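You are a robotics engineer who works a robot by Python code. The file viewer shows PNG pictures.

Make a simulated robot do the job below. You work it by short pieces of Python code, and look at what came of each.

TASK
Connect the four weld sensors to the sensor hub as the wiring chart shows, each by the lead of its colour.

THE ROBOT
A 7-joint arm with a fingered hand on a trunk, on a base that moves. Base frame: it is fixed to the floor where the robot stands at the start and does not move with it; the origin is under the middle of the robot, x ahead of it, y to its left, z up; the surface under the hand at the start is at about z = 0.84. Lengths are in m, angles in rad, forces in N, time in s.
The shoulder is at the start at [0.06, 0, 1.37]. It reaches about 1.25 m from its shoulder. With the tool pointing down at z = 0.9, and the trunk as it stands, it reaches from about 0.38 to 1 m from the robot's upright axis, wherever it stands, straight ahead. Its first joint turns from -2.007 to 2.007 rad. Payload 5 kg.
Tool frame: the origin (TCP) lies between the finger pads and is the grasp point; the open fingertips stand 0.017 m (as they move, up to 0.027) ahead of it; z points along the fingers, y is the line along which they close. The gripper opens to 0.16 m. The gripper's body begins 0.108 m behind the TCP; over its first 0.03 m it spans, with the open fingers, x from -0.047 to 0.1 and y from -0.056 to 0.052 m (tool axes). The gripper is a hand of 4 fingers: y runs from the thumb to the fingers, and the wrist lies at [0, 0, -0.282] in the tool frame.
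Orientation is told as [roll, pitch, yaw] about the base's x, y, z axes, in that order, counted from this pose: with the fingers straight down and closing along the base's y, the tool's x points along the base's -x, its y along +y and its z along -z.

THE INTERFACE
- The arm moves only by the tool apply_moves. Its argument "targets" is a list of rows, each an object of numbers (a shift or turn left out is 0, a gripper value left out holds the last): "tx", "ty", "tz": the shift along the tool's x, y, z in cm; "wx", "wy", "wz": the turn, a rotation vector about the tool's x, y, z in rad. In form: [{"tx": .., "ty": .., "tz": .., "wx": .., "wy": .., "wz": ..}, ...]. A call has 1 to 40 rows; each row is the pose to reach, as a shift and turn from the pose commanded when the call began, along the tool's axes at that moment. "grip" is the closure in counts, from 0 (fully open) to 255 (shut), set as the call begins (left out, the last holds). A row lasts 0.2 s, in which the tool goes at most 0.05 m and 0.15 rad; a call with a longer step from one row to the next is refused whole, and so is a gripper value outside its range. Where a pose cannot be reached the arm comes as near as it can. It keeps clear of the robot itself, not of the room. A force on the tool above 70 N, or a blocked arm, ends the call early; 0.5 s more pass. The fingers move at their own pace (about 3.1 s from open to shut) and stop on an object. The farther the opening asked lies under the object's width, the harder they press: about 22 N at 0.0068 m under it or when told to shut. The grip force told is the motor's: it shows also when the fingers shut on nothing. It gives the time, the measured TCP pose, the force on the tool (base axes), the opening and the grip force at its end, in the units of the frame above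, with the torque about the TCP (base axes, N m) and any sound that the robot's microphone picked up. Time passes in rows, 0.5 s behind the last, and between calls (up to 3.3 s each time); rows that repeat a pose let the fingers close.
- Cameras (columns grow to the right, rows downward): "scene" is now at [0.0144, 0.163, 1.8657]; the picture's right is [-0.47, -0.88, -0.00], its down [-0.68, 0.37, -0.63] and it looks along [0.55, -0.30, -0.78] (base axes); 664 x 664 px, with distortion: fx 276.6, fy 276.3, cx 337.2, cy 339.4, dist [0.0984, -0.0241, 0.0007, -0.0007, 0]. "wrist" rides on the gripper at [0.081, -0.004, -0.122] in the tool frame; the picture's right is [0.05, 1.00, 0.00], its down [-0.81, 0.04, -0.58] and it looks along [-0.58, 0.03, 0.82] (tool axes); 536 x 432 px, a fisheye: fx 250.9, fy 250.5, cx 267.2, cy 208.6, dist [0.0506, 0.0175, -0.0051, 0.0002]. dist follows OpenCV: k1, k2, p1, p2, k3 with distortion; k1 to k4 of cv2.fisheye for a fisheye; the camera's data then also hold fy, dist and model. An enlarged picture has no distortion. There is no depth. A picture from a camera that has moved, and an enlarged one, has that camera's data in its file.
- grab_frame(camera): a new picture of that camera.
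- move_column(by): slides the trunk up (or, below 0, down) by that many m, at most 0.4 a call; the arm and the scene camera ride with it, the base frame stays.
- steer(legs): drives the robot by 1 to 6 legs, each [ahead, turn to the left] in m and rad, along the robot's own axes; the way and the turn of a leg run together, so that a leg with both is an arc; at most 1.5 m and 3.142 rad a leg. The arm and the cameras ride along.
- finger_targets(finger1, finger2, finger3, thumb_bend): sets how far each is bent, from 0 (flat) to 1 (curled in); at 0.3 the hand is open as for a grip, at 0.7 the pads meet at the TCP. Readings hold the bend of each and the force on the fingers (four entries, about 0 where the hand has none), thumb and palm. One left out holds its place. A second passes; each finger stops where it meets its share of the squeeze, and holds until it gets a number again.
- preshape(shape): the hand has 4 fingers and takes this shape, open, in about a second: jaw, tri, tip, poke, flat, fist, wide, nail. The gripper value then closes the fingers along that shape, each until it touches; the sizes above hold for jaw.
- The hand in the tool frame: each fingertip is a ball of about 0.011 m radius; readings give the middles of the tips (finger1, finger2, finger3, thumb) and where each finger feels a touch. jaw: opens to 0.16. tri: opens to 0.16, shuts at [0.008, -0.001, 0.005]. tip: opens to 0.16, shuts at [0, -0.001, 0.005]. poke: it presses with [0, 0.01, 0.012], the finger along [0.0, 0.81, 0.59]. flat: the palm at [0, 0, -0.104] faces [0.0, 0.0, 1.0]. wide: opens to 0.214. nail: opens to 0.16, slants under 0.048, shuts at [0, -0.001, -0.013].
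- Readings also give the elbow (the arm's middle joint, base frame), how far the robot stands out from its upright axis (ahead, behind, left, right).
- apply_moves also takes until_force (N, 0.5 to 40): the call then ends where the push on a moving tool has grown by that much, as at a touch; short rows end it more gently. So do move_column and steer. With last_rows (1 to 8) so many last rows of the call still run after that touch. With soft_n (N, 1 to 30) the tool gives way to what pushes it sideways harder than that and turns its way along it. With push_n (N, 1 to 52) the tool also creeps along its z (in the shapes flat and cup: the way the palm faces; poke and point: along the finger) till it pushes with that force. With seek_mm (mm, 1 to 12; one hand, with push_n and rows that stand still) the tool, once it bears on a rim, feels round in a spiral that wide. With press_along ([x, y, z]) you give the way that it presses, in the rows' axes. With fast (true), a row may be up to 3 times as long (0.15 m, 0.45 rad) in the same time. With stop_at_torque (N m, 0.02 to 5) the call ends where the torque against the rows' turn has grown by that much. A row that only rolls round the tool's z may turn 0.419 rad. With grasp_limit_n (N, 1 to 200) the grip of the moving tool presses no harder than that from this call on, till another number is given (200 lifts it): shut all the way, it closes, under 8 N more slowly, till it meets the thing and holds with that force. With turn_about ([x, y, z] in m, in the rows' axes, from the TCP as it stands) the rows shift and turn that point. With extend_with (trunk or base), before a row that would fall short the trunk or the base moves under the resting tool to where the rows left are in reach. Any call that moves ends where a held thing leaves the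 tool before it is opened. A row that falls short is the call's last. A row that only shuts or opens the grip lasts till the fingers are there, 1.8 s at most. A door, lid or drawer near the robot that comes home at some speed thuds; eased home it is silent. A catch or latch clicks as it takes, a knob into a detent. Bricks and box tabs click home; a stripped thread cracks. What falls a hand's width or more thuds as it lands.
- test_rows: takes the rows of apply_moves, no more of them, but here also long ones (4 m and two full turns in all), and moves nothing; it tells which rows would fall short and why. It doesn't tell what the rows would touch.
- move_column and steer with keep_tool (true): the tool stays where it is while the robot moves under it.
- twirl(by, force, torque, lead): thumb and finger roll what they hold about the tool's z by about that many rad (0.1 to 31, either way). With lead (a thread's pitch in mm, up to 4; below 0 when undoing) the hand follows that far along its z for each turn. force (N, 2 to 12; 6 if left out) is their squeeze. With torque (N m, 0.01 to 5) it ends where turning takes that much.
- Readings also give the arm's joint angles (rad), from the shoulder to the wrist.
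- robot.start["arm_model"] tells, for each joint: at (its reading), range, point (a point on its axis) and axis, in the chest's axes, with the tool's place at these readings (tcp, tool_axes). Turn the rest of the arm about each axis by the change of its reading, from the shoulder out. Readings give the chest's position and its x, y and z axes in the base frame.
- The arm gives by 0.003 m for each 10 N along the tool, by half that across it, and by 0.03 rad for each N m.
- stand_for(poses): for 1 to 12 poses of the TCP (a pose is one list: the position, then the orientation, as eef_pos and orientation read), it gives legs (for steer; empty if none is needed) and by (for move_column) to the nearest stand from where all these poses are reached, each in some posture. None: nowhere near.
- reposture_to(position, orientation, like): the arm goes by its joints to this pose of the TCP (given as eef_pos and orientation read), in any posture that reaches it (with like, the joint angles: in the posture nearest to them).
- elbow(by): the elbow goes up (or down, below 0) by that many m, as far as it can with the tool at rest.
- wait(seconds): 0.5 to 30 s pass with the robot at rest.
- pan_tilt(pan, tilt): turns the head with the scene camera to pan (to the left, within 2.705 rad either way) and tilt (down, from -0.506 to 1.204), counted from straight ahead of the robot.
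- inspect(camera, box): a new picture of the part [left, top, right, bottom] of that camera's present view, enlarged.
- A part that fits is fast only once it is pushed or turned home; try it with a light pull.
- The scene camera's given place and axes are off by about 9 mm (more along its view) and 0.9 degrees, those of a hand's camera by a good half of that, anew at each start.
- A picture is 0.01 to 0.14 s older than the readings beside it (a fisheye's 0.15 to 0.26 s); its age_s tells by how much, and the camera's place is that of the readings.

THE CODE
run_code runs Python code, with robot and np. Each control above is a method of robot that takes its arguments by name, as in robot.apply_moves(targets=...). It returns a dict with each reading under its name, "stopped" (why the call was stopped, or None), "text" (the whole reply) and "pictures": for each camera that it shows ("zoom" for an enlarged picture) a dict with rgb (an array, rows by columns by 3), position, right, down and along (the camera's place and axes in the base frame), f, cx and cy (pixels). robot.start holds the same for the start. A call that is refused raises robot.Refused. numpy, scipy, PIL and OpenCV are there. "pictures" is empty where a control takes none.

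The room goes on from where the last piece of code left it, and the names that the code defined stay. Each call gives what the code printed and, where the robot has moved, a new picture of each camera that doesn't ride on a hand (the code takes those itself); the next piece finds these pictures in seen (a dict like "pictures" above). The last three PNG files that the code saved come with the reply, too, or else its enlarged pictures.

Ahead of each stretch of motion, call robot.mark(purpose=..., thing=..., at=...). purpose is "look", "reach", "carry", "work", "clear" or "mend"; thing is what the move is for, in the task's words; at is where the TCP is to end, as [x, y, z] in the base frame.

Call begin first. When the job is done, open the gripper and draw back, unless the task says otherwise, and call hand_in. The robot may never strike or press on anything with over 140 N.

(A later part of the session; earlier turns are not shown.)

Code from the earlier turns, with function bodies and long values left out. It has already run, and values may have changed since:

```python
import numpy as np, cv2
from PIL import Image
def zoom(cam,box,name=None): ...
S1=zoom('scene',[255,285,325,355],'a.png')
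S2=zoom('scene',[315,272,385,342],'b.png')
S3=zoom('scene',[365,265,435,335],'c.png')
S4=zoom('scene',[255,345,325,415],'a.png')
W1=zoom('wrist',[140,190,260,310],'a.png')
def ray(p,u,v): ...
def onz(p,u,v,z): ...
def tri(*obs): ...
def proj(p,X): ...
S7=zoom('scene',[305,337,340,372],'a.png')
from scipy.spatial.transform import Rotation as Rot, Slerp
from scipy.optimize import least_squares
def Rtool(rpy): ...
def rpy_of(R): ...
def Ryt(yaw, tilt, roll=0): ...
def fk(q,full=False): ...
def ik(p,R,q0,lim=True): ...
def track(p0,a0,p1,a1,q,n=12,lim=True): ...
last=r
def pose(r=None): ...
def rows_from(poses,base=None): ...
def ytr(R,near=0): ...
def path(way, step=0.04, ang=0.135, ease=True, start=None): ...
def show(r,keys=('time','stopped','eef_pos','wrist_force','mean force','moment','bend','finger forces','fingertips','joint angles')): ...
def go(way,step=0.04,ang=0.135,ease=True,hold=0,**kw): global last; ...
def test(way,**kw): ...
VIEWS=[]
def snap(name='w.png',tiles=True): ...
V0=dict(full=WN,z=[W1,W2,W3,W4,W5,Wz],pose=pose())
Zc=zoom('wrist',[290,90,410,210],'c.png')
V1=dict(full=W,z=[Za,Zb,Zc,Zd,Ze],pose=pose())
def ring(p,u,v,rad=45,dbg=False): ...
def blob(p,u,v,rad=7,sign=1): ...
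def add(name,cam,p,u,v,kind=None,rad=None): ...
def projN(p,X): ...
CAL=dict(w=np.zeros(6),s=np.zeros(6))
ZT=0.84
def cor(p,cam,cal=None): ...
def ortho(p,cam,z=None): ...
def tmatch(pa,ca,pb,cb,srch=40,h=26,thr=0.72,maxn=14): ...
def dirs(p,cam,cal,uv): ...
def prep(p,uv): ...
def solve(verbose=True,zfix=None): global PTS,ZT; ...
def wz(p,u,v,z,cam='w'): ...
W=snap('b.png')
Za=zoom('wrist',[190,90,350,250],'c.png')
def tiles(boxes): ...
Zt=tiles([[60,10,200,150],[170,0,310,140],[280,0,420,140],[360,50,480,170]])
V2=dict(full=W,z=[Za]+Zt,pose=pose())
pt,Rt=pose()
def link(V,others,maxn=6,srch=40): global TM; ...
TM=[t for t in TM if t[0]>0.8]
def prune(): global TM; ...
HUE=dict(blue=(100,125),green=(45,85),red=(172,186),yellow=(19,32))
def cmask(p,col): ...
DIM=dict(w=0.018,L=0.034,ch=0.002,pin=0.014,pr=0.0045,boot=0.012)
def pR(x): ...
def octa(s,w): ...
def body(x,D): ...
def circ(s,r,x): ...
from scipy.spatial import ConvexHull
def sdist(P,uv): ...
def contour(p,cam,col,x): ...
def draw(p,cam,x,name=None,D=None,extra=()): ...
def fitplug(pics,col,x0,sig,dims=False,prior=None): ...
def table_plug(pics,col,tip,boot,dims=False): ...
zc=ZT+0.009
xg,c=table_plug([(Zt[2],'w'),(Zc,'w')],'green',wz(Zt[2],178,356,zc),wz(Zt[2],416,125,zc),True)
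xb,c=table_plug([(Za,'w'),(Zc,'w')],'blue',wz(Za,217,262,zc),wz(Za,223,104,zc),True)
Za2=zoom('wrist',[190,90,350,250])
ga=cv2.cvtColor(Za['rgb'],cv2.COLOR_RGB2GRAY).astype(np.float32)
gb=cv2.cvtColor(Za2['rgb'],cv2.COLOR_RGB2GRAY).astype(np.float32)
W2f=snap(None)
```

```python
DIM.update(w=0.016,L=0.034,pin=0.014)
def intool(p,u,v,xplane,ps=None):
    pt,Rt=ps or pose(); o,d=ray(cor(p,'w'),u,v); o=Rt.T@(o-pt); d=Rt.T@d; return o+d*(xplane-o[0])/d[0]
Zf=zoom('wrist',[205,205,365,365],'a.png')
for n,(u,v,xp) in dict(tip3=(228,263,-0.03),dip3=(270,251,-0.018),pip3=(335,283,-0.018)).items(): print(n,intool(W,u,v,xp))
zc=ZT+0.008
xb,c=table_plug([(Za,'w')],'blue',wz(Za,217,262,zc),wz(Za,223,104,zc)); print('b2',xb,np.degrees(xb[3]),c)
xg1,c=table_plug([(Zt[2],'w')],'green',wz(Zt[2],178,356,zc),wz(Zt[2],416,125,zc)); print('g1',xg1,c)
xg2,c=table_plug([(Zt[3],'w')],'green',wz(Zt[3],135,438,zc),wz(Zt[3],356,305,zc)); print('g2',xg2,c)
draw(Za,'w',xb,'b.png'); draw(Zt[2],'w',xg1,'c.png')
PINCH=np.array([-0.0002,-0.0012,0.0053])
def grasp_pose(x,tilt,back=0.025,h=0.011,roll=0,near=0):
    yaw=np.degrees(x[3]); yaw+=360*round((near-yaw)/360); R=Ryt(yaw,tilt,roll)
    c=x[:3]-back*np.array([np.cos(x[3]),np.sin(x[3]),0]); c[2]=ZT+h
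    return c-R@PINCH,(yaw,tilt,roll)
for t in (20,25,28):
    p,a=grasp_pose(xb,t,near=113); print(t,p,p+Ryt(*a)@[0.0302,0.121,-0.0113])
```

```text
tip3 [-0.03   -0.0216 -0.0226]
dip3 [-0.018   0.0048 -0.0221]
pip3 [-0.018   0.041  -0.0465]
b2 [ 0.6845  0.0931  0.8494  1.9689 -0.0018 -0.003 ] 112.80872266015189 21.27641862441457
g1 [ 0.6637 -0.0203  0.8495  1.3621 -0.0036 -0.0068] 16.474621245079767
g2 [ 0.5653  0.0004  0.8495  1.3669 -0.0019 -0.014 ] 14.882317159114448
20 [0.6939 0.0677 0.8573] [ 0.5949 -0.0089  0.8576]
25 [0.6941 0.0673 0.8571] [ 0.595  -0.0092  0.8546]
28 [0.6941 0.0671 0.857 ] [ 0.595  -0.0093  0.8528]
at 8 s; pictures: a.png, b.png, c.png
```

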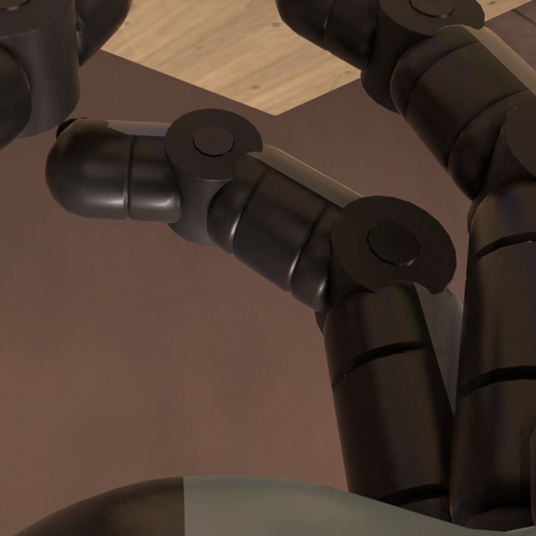

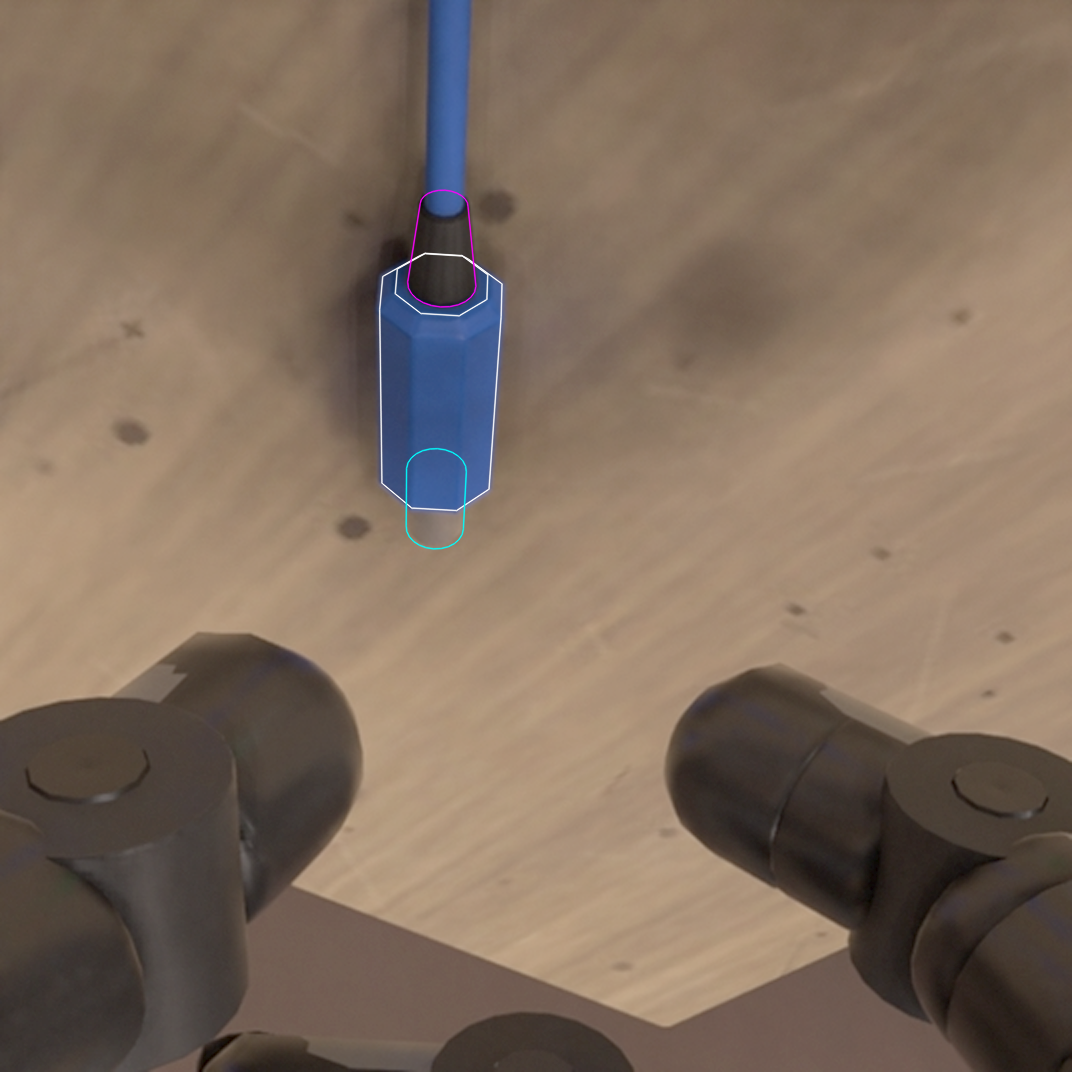

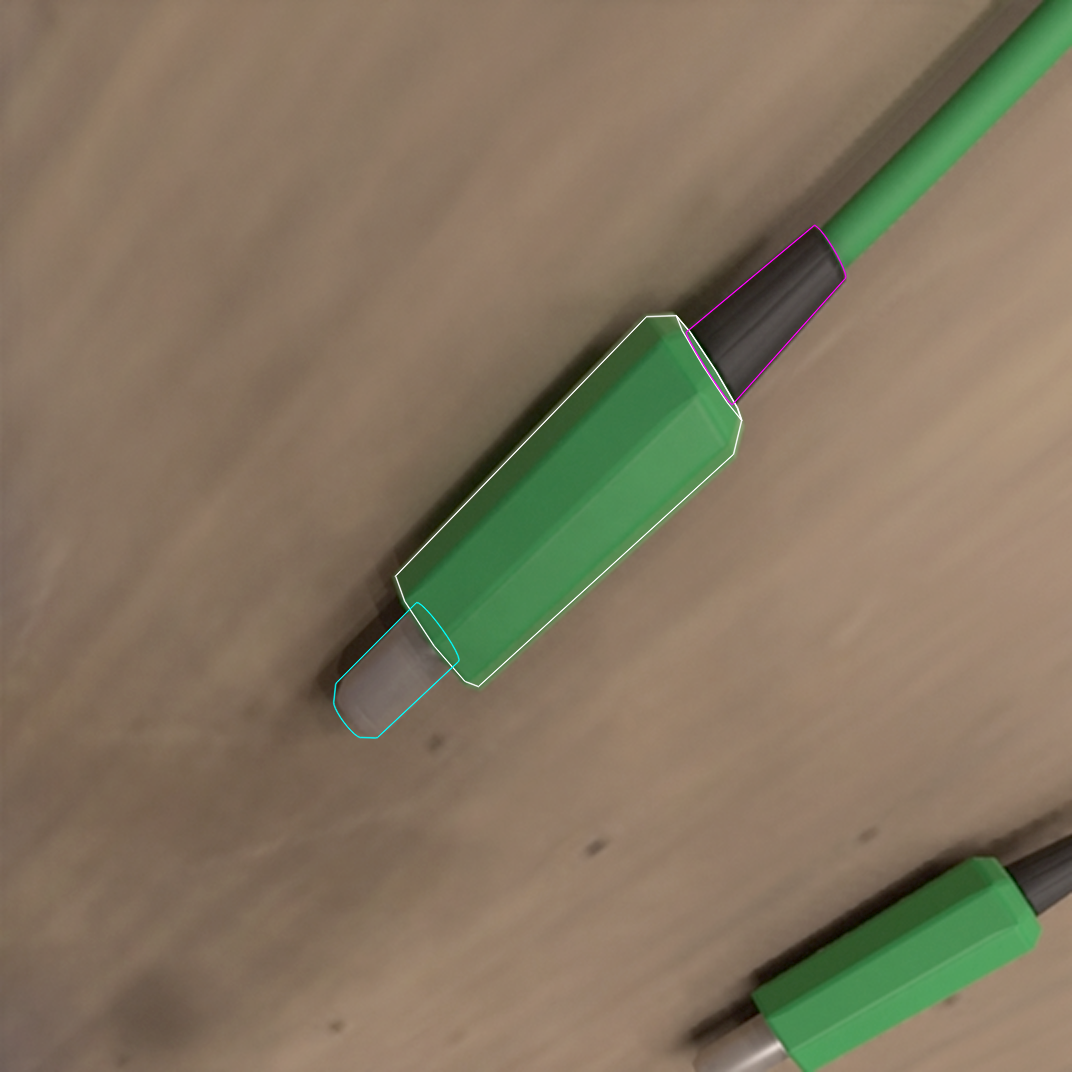

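```python
p,a=grasp_pose(xb,27,roll=1,near=113)
way=[(p+[0.001,-0.002,0.03],a),(p+[0,0,0.004],a)]
test(way,step=0.025)
r=go(way,step=0.025)
r=go([(p+[0,0,-0.004],a)],step=0.001,ease=False,until_force=1.5)
print(p)
W=snap('b.png'); Za=zoom('wrist',[200,130,330,260],'c.png'); print(r['text'])
```

```text
5 every row is in reach
fingertips at the last pose, as now bent (base frame): [[0.593, -0.011, 0.86], [0.667, 0.058, 0.857], [0.709, 0.09, 0.896], [0.718, 0.079, 0.857]]
time=9.4; eef_pos=[0.6927, 0.0668, 0.8605]; wrist_force=[-0.4, 0.3, 2.3]; moment=[0.02, -0.05, 0.05]; bend=[0.04, 0.62, 0.96, 0.62]; finger forces=[0.0, 0.0, 0.0, 0.1, 1.7, 0.0]; fingertips=[[0.0302, 0.121, -0.0113], [-0.0002, 0.0264, 0.0061], [-0.0297, -0.0264, -0.0434], [0.0004, -0.0277, 0.0039]]; joint angles=[0.759, 1.576, 1.042, 1.588, -1.033, 0.92, -3.016] ytr [112.81  27.1    0.77]
time=10.6; stopped=stopped in row 3: the force on the tool changed by as much as was asked; the commanded pose now lies on the row's line, as far along as the tool got; eef_pos=[0.6934, 0.0657, 0.8614]; wrist_force=[1.0, 0.2, 4.8]; moment=[0.06, -0.11, -0.01]; bend=[0.04, 0.62, 1.0, 0.64]; finger forces=[0.1, 0.1, 0.1, 0.0, 4.7, 0.1]; fingertips=[[0.0304, 0.1216, -0.0123], [-0.0002, 0.0264, 0.0061], [-0.0298, -0.0252, -0.0526], [0.0, -0.0276, 0.0048]]; joint angles=[0.761, 1.574, 1.042, 1.59, -1.033, 0.918, -3.016] ytr [112.76  27.1    0.56]
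[0.6942 0.0672 0.8571]
time: 10.6
eef_pos: [0.6934, 0.0657, 0.8614]
orientation: [0.011, -0.473, 1.963]
wrist_force: [1.0, 0.2, 4.8]
moment: [0.06, -0.11, -0.01]
grip_width: 0.1381
finger_force: 2.5
shape: fingers
bend: [0.04, 0.62, 1.0, 0.64]
finger forces: [0.1, 0.1, 0.1, 0.0, 4.7, 0.1]
fingertips: [[0.0304, 0.1216, -0.0123], [-0.0002, 0.0264, 0.0061], [-0.0298, -0.0252, -0.0526], [0.0, -0.0276, 0.0048]]
touch: [-, -, -, [0.0077, -0.0323, 0.0197]]
joint angles: [0.761, 1.574, 1.042, 1.59, -1.033, 0.918, -3.016]
elbow: [0.447, -0.3178, 1.3445]
joints allow a turn about the tool's z of: [6.283, 0.0]
trunk travel left (down, up): [-0.724, 0.266]
robot x, y, heading: [0.0025, -0.0008, 0.0]
stands out: [0.814, 0.31, 0.35, 0.413]
chest position: [-0.0007, 0.0004, 1.3691]
chest axes: [[1.0, -0.0001, 0.0], [0.0001, 1.0, 0.0001], [0.0, -0.0001, 1.0]]
head pan, tilt: [-0.494, 0.89]
stopped in row 3: the force on the tool changed by as much as was asked; the commanded pose now lies on the row's line, as far along as the tool got
at 11 s; pictures: scene, b.png, c.png
```

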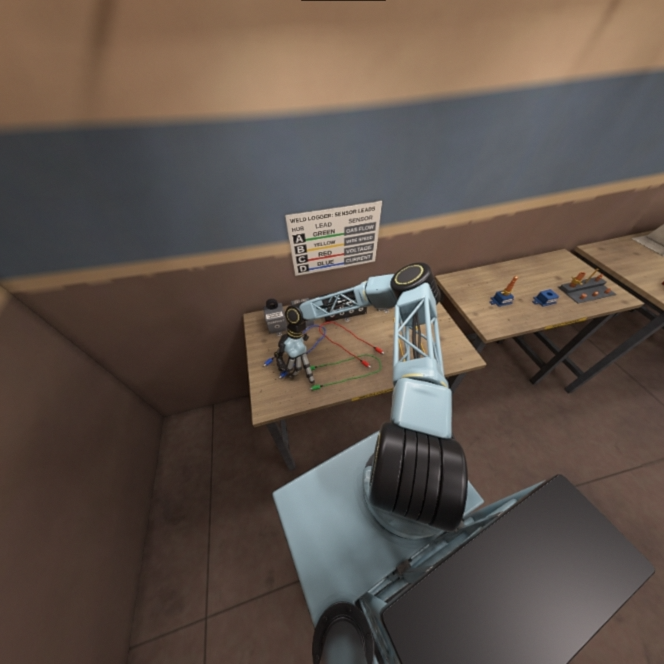

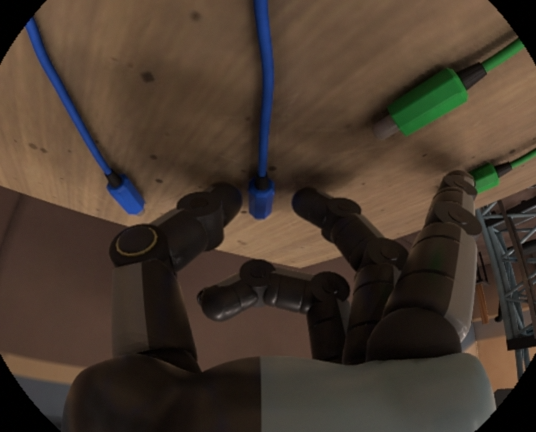

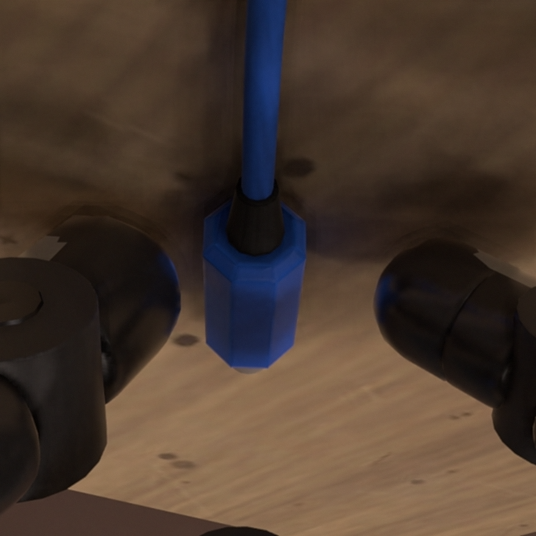

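```python
def bright(p,name,g=0.5,s=2):
    im=cv2.resize(p['rgb'],None,fx=s,fy=s,interpolation=cv2.INTER_CUBIC); Image.fromarray((255*(im/255.)**g).astype(np.uint8)).save(name)
Zq=zoom('wrist',[195,160,275,240]); bright(Zq,'a.png',0.45)
Zq2=zoom('wrist',[255,160,335,240]); bright(Zq2,'b.png',0.45)
Sq=zoom('scene',[268,345,318,395]); bright(Sq,'c.png',0.6,1.5)
x,c=fitplug([(Za,'w')],'blue',xb,[0.005,0.005,0.005,0.1,0.01,0.03]); pt,Rt=pose(); print(x,c,xb, 'pinch',pt+Rt@PINCH)
print(pR(x).T@(pt+Rt@np.array(last['fingertips'][1])-x[:3]),pR(x).T@(pt+Rt@np.array(last['fingertips'][3])-x[:3]))
```

```text
[ 0.6855  0.0927  0.8477  1.9582 -0.0006 -0.0001] 52.570534269935685 [ 0.6845  0.0931  0.8494  1.9689 -0.0018 -0.003 ] pinch [0.6935 0.0685 0.8568]
[-0.0252  0.0294  0.0086] [-0.0255 -0.0246  0.0091]
at 11 s; pictures: a.png, b.png, c.png
```

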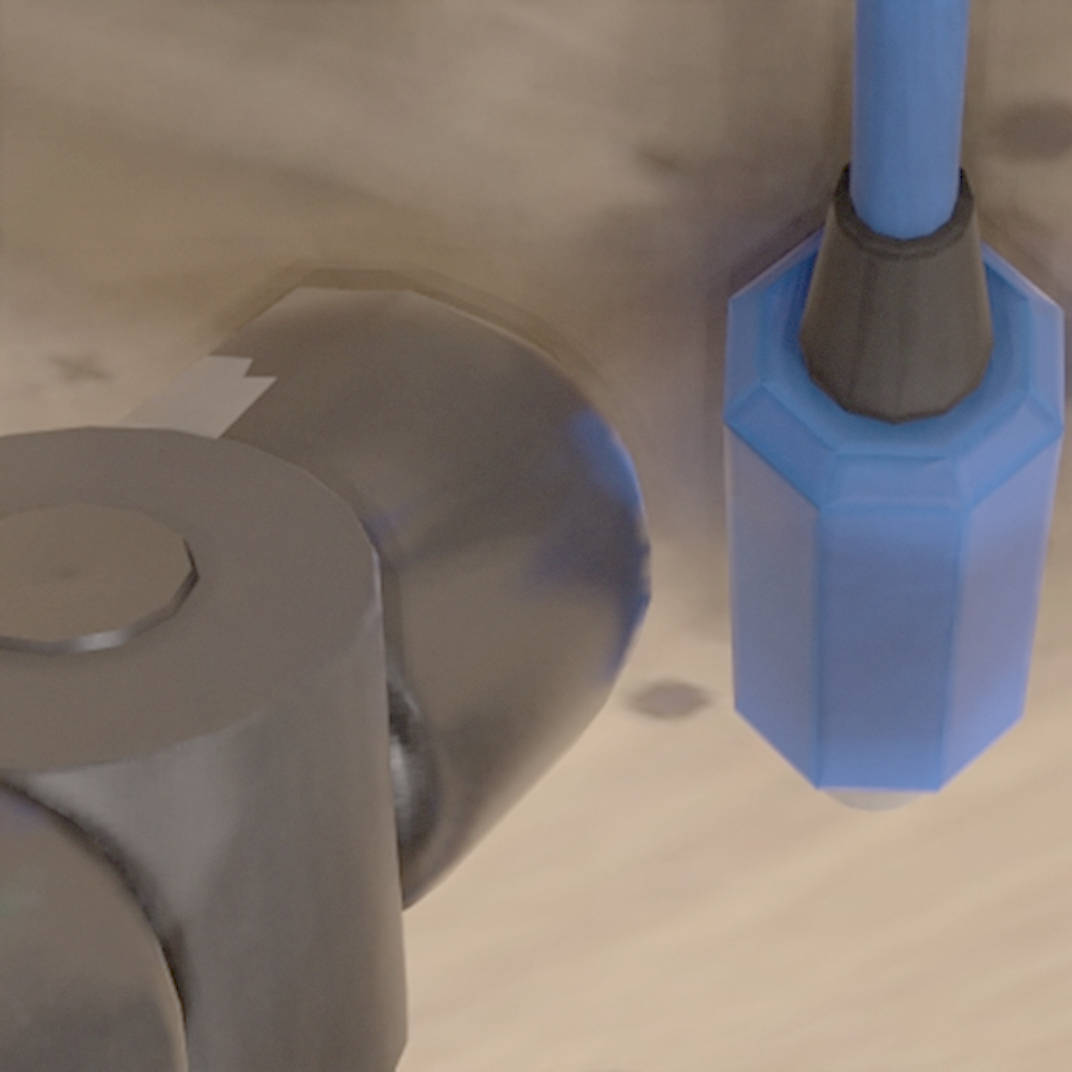

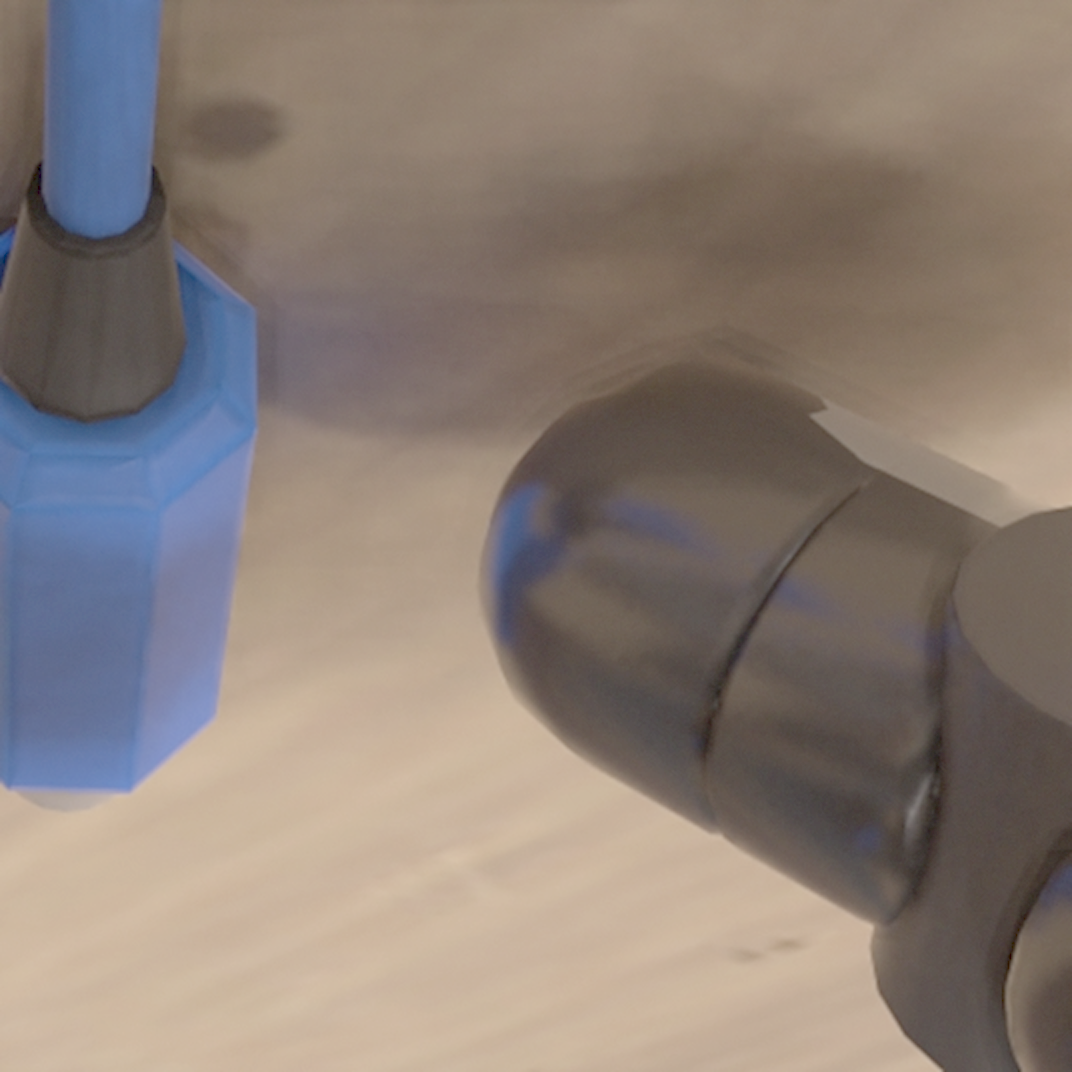

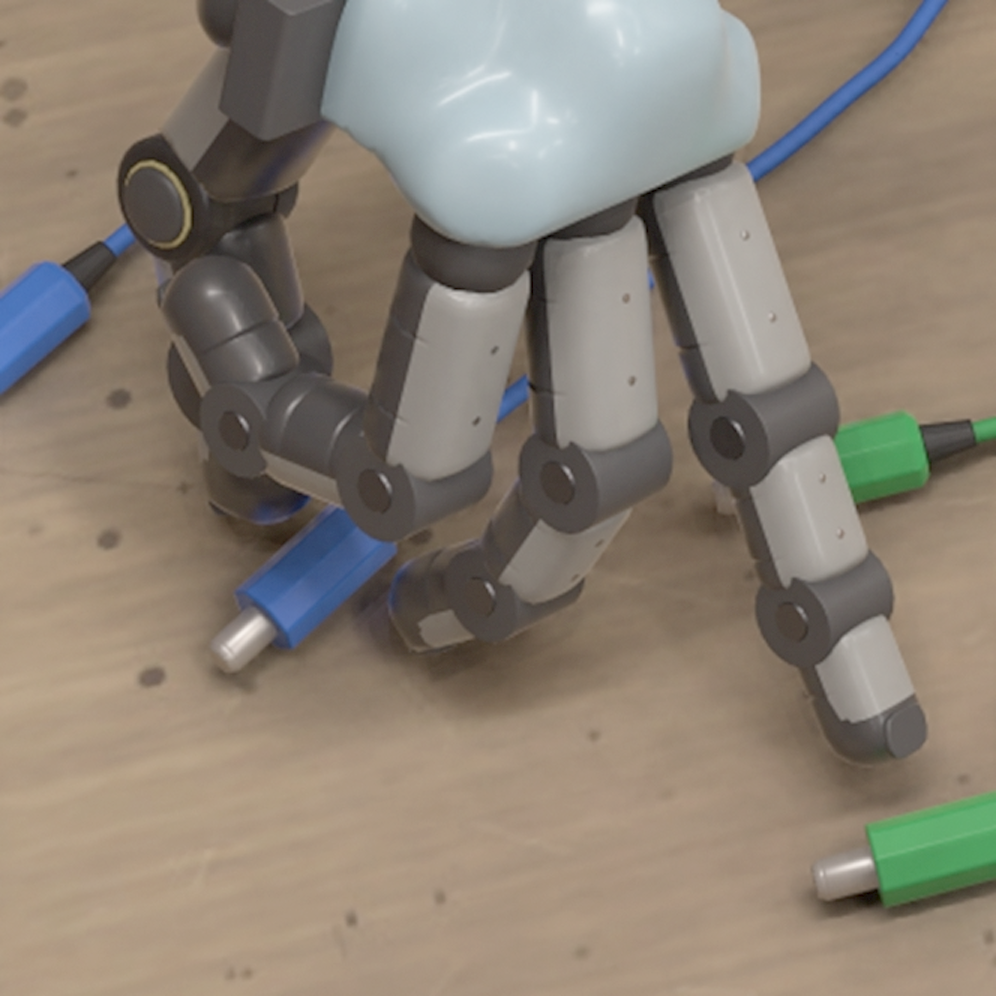

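```python
pt,Rt=pose(); left=pR(x)[:,1]
r=go([(pt-left*0.002+[0,0,0.0003],(112.5,27,0.3))],ease=False)
r=robot.finger_targets(finger1=0.0,finger2=0.8,thumb_bend=0.8); last=r; print(r['text'])
Za=zoom('wrist',[200,130,330,260]); bright(Za,'a.png',0.5)
Sq=zoom('scene',[268,345,318,395]); bright(Sq,'c.png',0.6,1.5)
```

```text
time=11.3; eef_pos=[0.6939, 0.0656, 0.8616]; wrist_force=[0.6, -0.1, 0.4]; moment=[0.03, 0.0, 0.07]; bend=[0.03, 0.62, 1.0, 0.59]; finger forces=[0.1, 0.0, 0.0, 0.0, 0.0, 0.0]; fingertips=[[0.0304, 0.1216, -0.0123], [-0.0002, 0.0264, 0.0061], [-0.0298, -0.0252, -0.0526], [-0.0007, -0.0314, 0.0015]]; joint angles=[0.757, 1.576, 1.042, 1.585, -1.031, 0.922, -3.018] ytr [112.8   27.16   0.87]
time: 12.4
eef_pos: [0.6948, 0.0659, 0.8623]
orientation: [0.017, -0.474, 1.961]
wrist_force: [1.5, 0.1, 5.5]
mean force: [0.39, 0.39, 3.1]
moment: [-0.02, 0.04, -0.08]
grip_width: 0.1204
finger_force: 9.6
shape: fingers
bend: [0.04, 0.69, 1.0, 0.72]
finger forces: [0.0, 9.4, 0.1, 0.0, 8.9, 0.0]
fingertips: [[0.0303, 0.1213, -0.0104], [0.0003, 0.0154, 0.0031], [-0.0298, -0.0252, -0.0526], [0.0006, -0.0091, 0.0]]
touch: [-, [0.0033, 0.0118, 0.0119], -, [0.0011, -0.0038, 0.0123]]
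joint angles: [0.757, 1.574, 1.044, 1.585, -1.03, 0.923, -3.018]
elbow: [0.4495, -0.3149, 1.3451]
trunk travel left (down, up): [-0.724, 0.266]
robot x, y, heading: [0.0025, -0.0008, 0.0]
stands out: [0.816, 0.31, 0.35, 0.411]
chest position: [-0.0008, 0.0005, 1.3691]
chest axes: [[1.0, 0.0, 0.0001], [0.0, 1.0, 0.0001], [-0.0001, -0.0001, 1.0]]
head pan, tilt: [-0.494, 0.89]
at 12 s; pictures: scene, a.png, c.png
```

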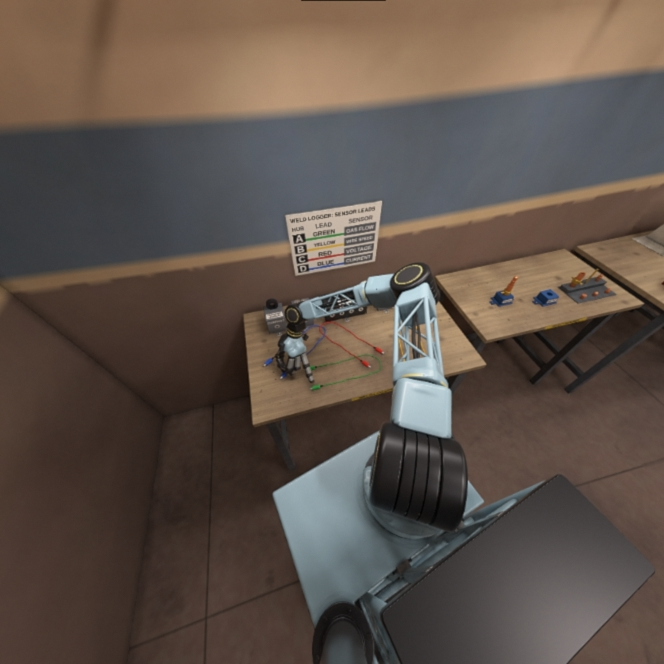

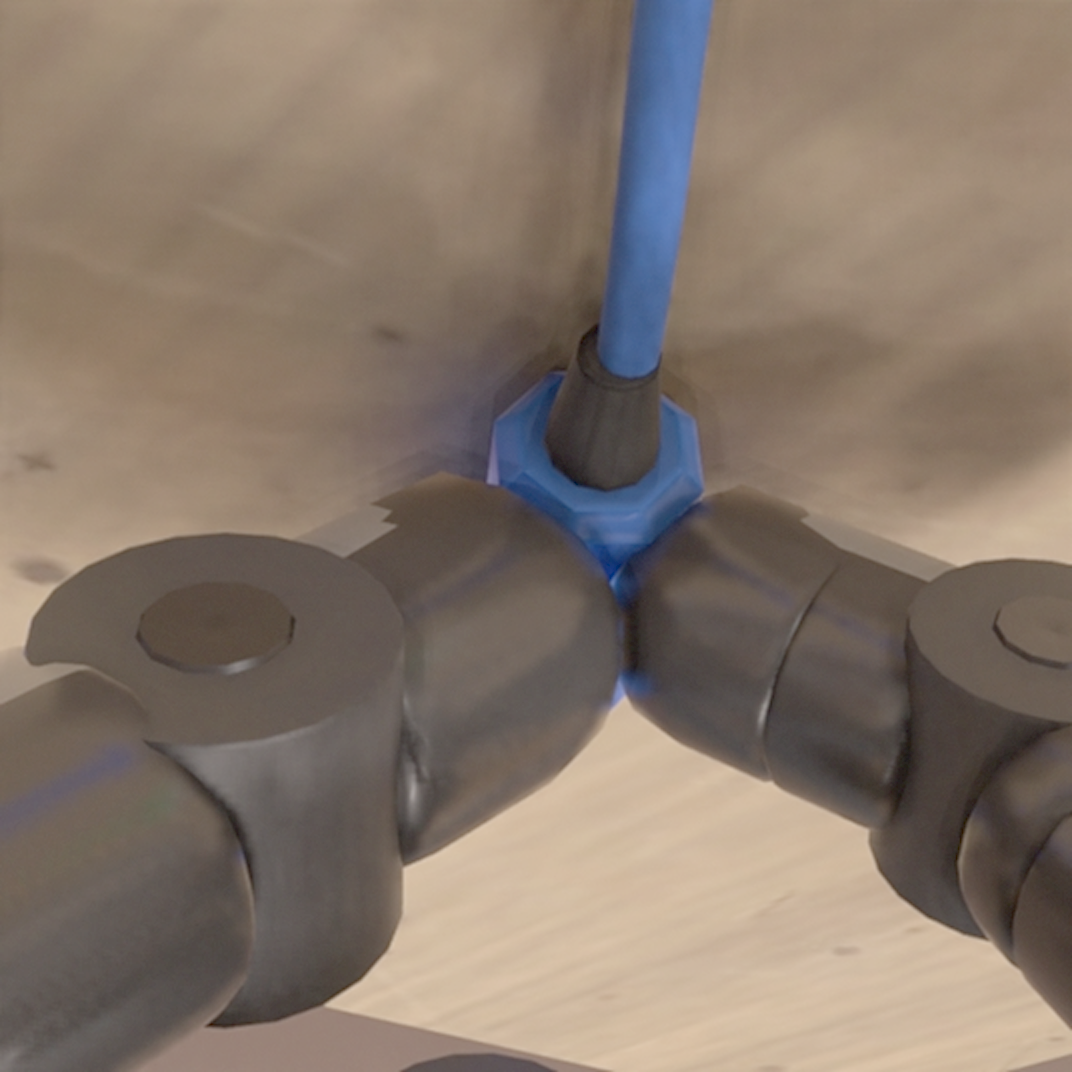

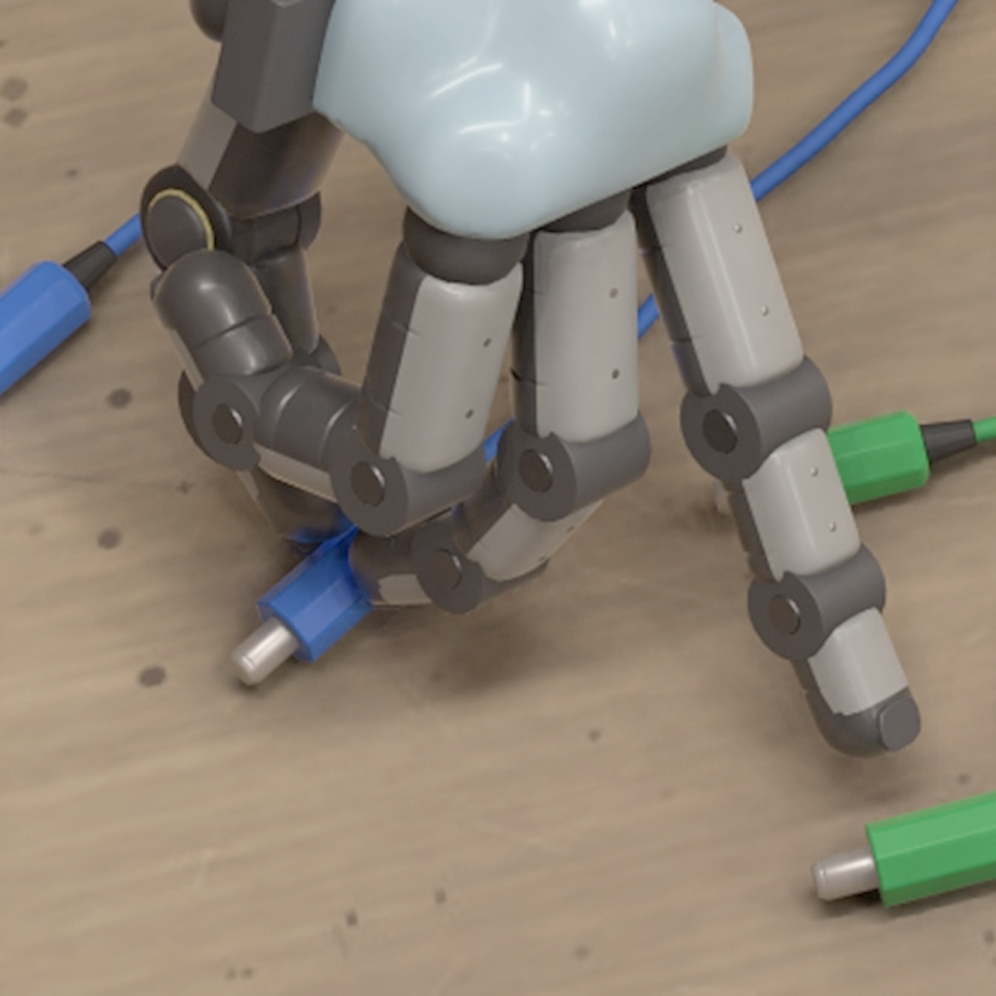

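```python
pt,Rt=pose()
robot.mark(purpose='mend',thing='blue lead, near plug',at=[0.692,0.066,0.885])
r=go([(pt+[-0.001,0,0.024],(112.5,22,0))],step=0.02,ease=False,grip=207)
print(r['text'])
W=snap('b.png'); Za=zoom('wrist',[200,120,340,260]); bright(Za,'a.png',0.5)
Sq=zoom('scene',[268,340,318,390]); bright(Sq,'c.png',0.6,1.5)
```

```text
time=13.3; eef_pos=[0.6933, 0.0658, 0.8848]; wrist_force=[0.6, 0.6, -0.2]; moment=[0.0, 0.01, 0.0]; bend=[0.01, 0.67, 0.09, 0.5]; finger forces=[0.0, 0.0, 0.1, 0.0, 0.0, 0.0]; fingertips=[[0.0295, 0.1257, -0.0146], [0.0, 0.0267, -0.0117], [-0.0304, 0.1164, -0.0088], [-0.0003, -0.0277, -0.0156]]; joint angles=[0.742, 1.492, 1.025, 1.67, -1.105, 0.878, -2.89] ytr [112.16  21.77  -0.05]
time: 13.3
eef_pos: [0.6933, 0.0658, 0.8848]
orientation: [-0.001, -0.38, 1.958]
wrist_force: [0.6, 0.6, -0.2]
moment: [0.0, 0.01, 0.0]
grip_width: 0.03
finger_force: 0.1
shape: nail
bend: [0.01, 0.67, 0.09, 0.5]
finger forces: [0.0, 0.0, 0.1, 0.0, 0.0, 0.0]
fingertips: [[0.0295, 0.1257, -0.0146], [0.0, 0.0267, -0.0117], [-0.0304, 0.1164, -0.0088], [-0.0003, -0.0277, -0.0156]]
joint angles: [0.742, 1.492, 1.025, 1.67, -1.105, 0.878, -2.89]
elbow: [0.4537, -0.3103, 1.3893]
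joints allow a turn about the tool's z of: [6.283, -0.175]
trunk travel left (down, up): [-0.724, 0.266]
robot x, y, heading: [0.0025, -0.0008, 0.0]
stands out: [0.802, 0.31, 0.35, 0.407]
chest position: [0.001, -0.0004, 1.3707]
chest axes: [[1.0, -0.0001, -0.0001], [0.0001, 1.0, 0.0003], [0.0001, -0.0003, 1.0]]
head pan, tilt: [-0.494, 0.888]
at 13 s; pictures: scene, b.png, a.png, c.png
```

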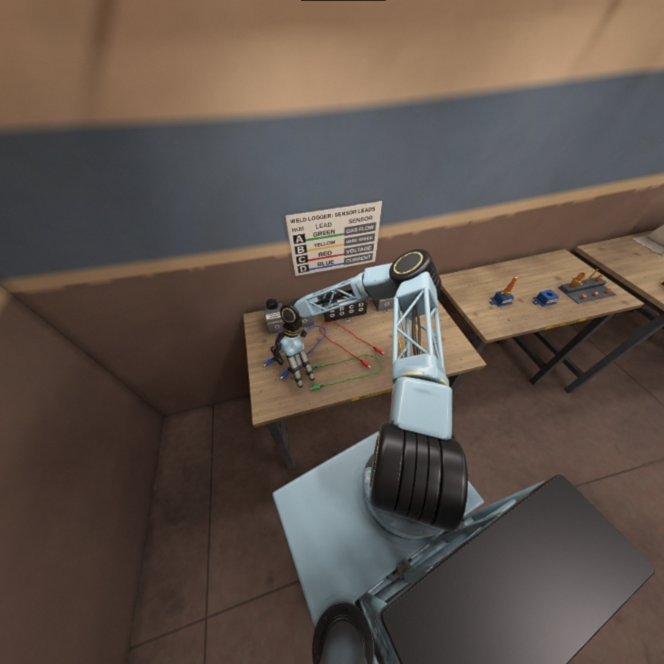

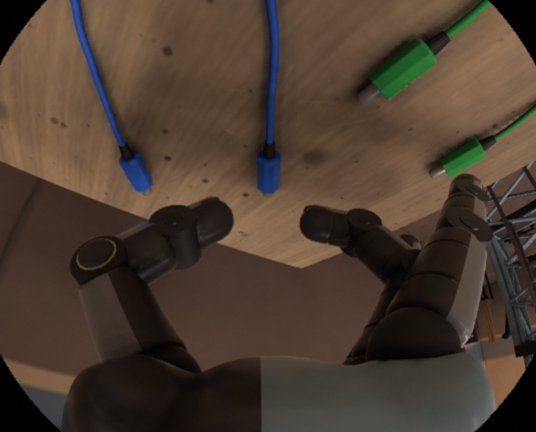

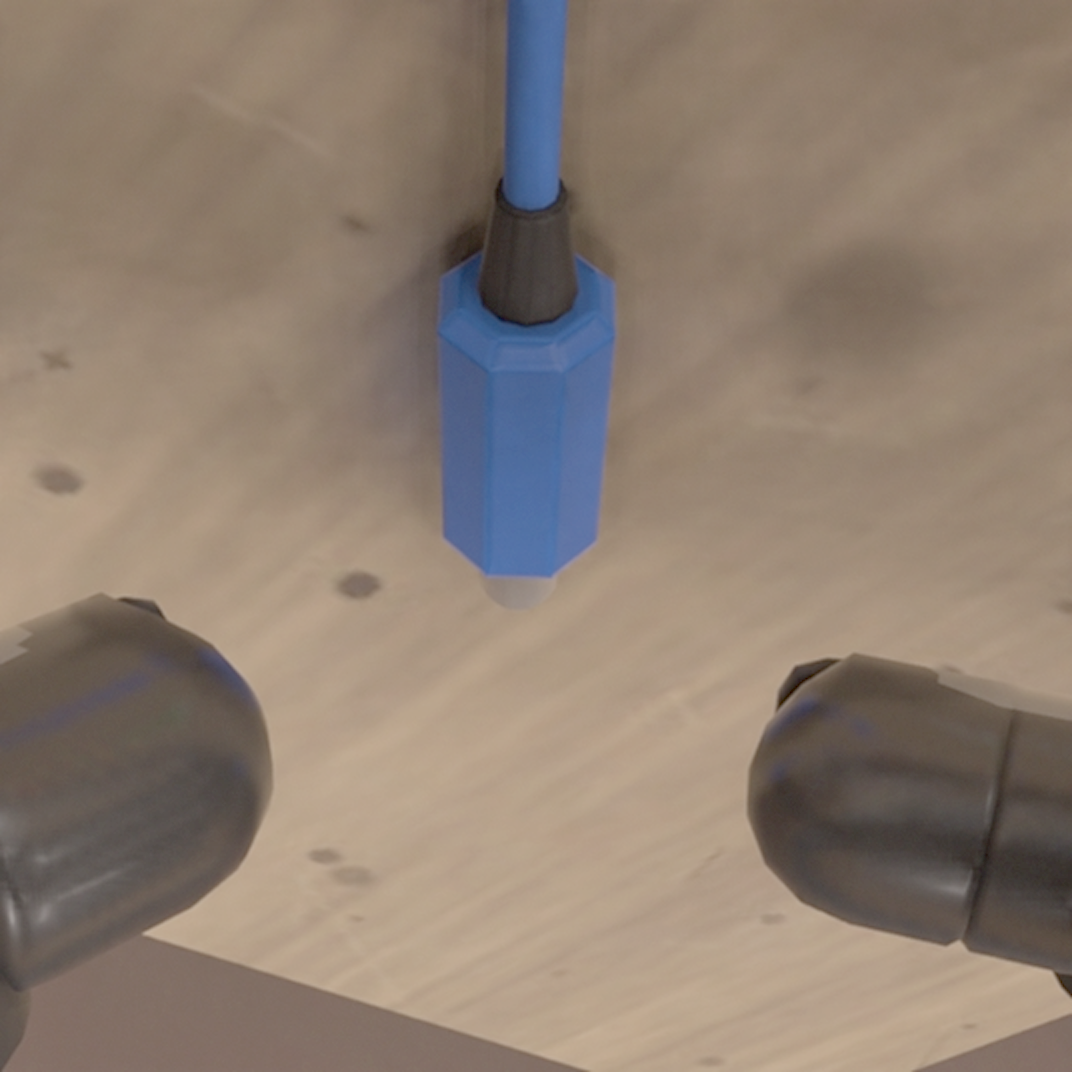

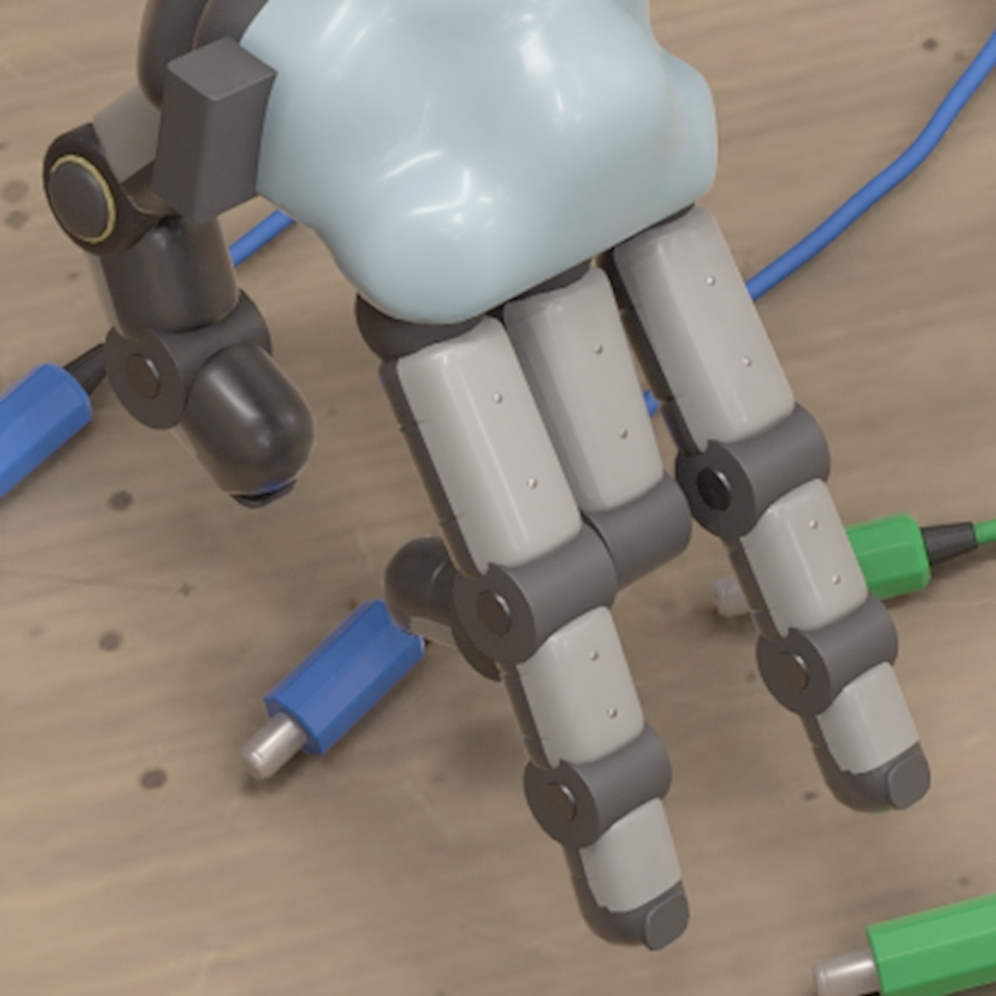

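```python
def intool2(p,cam,u,v,xplane):
    pt,Rt=pose(); o,d=ray(cor(p,cam),u,v); o=Rt.T@(o-pt); d=Rt.T@d; return o+d*(xplane-o[0])/d[0]
for n,(u,v,xp) in dict(blk1=(170,65,-0.05),blk2=(218,100,-0.05),blk3=(155,195,-0.05),blk4=(190,220,-0.05),palmL=(262,195,-0.04),palm2=(330,262,-0.04),knuckle=(400,320,-0.04),
     thMCP=(75,195,-0.016),thIP=(143,375,-0.014),f3PIP=(494,612,-0.042),f3DIP=(560,800,-0.042),f3tip=(640,905,-0.03),thtip=(262,440,0)).items():
    print(n,intool2(Sq,'s',u/1.5,v/1.5,xp))
for n,(u,v,xp) in dict(thMCP=(95,255,0.016),thIP=(175,214,0.014),f2DIP=(365,218,0.012),f2PIP=(410,240,0.012)).items(): print(n,intool2(W,'w',u,v,xp))
nrm=np.cross(PTS['A']-PTS['D'],[0,0,1]); nrm/=np.linalg.norm(nrm); lft=np.cross([0,0,1],nrm); print(nrm,np.degrees(np.arctan2(nrm[1],nrm[0])))
def uvz(X): return np.array([X@nrm,X@lft,X[2]])
def onface(p,cam,u,v,U):
    o,d=ray(cor(p,cam),u,v); return o+d*(U-o@nrm)/(d@nrm)
for k,v in PTS.items(): print(k,uvz(v))
U0=PTS['A']@nrm
for n,(p,c,u,v) in dict(wire=(S1,'s',468,339),volt=(W1,'w',150.8,167.1),hubTL=(S2,'s',95,340),hubTR=(S2,'s',499,262),curTL=(S1,'s',101,335),curTR=(S1,'s',279,303),wireTL=(S1,'s',372,280),wireTR=(S1,'s',543,249),gasTL=(S3,'s',143,304),gasTR=(S3,'s',297,275),voltTL=(W1,'w',205,255)).items():
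    print(n,uvz(onface(p,c,u,v,U0)))
Sh=zoom('scene',[262,300,332,370]); bright(Sh,'a.png',0.7,1.5)
```

```text
blk1 [-0.05   -0.019  -0.1412]
blk2 [-0.05   -0.0052 -0.1411]
blk3 [-0.05   -0.0184 -0.1091]
blk4 [-0.05   -0.0082 -0.1093]
palmL [-0.04    0.0006 -0.1167]
palm2 [-0.04    0.0208 -0.1128]
knuckle [-0.04    0.0409 -0.1113]
thMCP [-0.016  -0.0737 -0.0585]
thIP [-0.014  -0.0493 -0.0241]
f3PIP [-0.042   0.0786 -0.0626]
f3DIP [-0.042   0.1036 -0.0303]
f3tip [-0.03    0.1195 -0.0059]
thtip [ 0.     -0.0256 -0.0148]
thMCP [ 0.016  -0.076  -0.0655]
thIP [ 0.014  -0.0481 -0.0306]
f2DIP [ 0.012   0.0543 -0.0252]
f2PIP [ 0.012   0.075  -0.0433]
[ 0.9752 -0.2215  0.    ] -12.796502762842932
A [ 0.9076 -0.0574  0.8868]
B [ 0.9077 -0.1073  0.8867]
C [ 0.9076 -0.1574  0.8867]
D [ 0.9076 -0.2074  0.8867]
cur [0.9075 0.2179 0.887 ]
gBL [ 0.9076 -0.3106  0.85  ]
gas [ 0.9072 -0.3475  0.8871]
hBL [ 0.9072 -0.0305  0.8505]
hBR [ 0.9067 -0.2345  0.849 ]
hTL [ 0.9074 -0.0301  0.936 ]
hTR [ 0.9072 -0.2345  0.9359]
wire [0.9076 0.0829 0.8868]
volt [ 0.9076 -0.4828  0.8859]
hubTL [ 0.9076 -0.0229  0.9453]
hubTR [ 0.9076 -0.2398  0.9425]
curTL [0.9076 0.2606 0.9428]
curTR [0.9076 0.173  0.94  ]
wireTL [0.9076 0.1258 0.9428]
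wireTR [0.9076 0.0386 0.9402]
gasTL [ 0.9076 -0.3036  0.9427]
gasTR [ 0.9076 -0.3904  0.9411]
voltTL [ 0.9076 -0.4388  0.9397]
at 13 s; pictures: a.png
```

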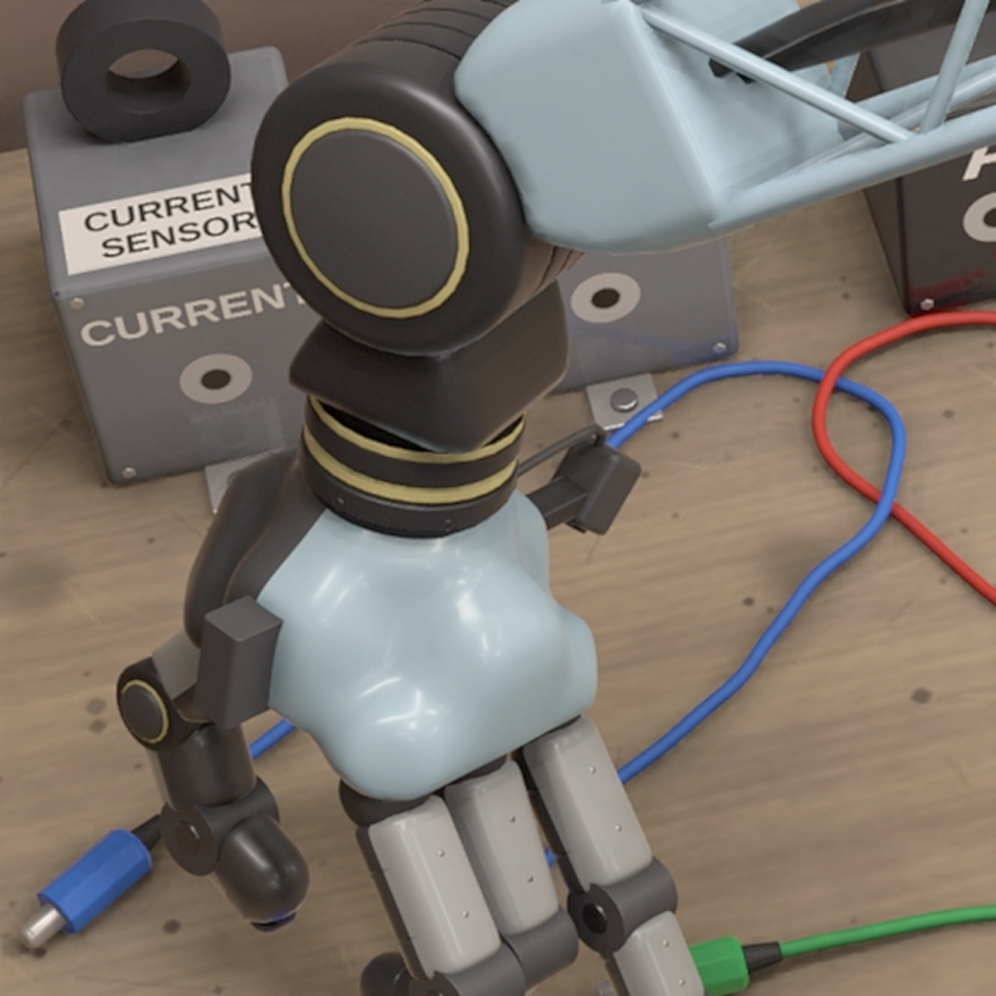

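```python
ZT=0.8405; zc=ZT+0.008
xb2,c=table_plug([(Za,'w')],'blue',wz(Za,260,290,zc),wz(Za,267,97,zc)); print(xb2,np.degrees(xb2[3]),c)
xs,c=table_plug([(Sq,'s')],'blue',wz(Sq,170,512,zc,'s'),wz(Sq,300,390,zc,'s')); print(xs,np.degrees(xs[3]),c)
draw(Za,'w',xb2,'a.png')
V3=dict(full=W,z=[Za]+tiles([[130,20,270,160],[250,40,390,180]]),pose=pose())
for a in V3['z']:
    for b in V2['z']+V1['z']:
        m=tmatch(a,'w',b,'w',srch=15)
        if m: print(len(m),np.median([t[-1] for t in m],0))
```

```text
[ 0.6822  0.0882  0.8486  1.9888 -0.004  -0.0004] 113.9526919427189 23.241770800888467
[0.6816 0.0857 0.8485 1.9615 0.0001 0.0042] 112.38638758889554 6.554407576130561
4 [-0.0019  0.001   0.    ]
4 [-0.0006  0.0029  0.    ]
1 [-0.0016  0.0013  0.    ]
1 [-0.0021  0.0011  0.    ]
1 [-0.002   0.0015  0.    ]
4 [-0.0008  0.003   0.    ]
at 13 s; pictures: a.png
```

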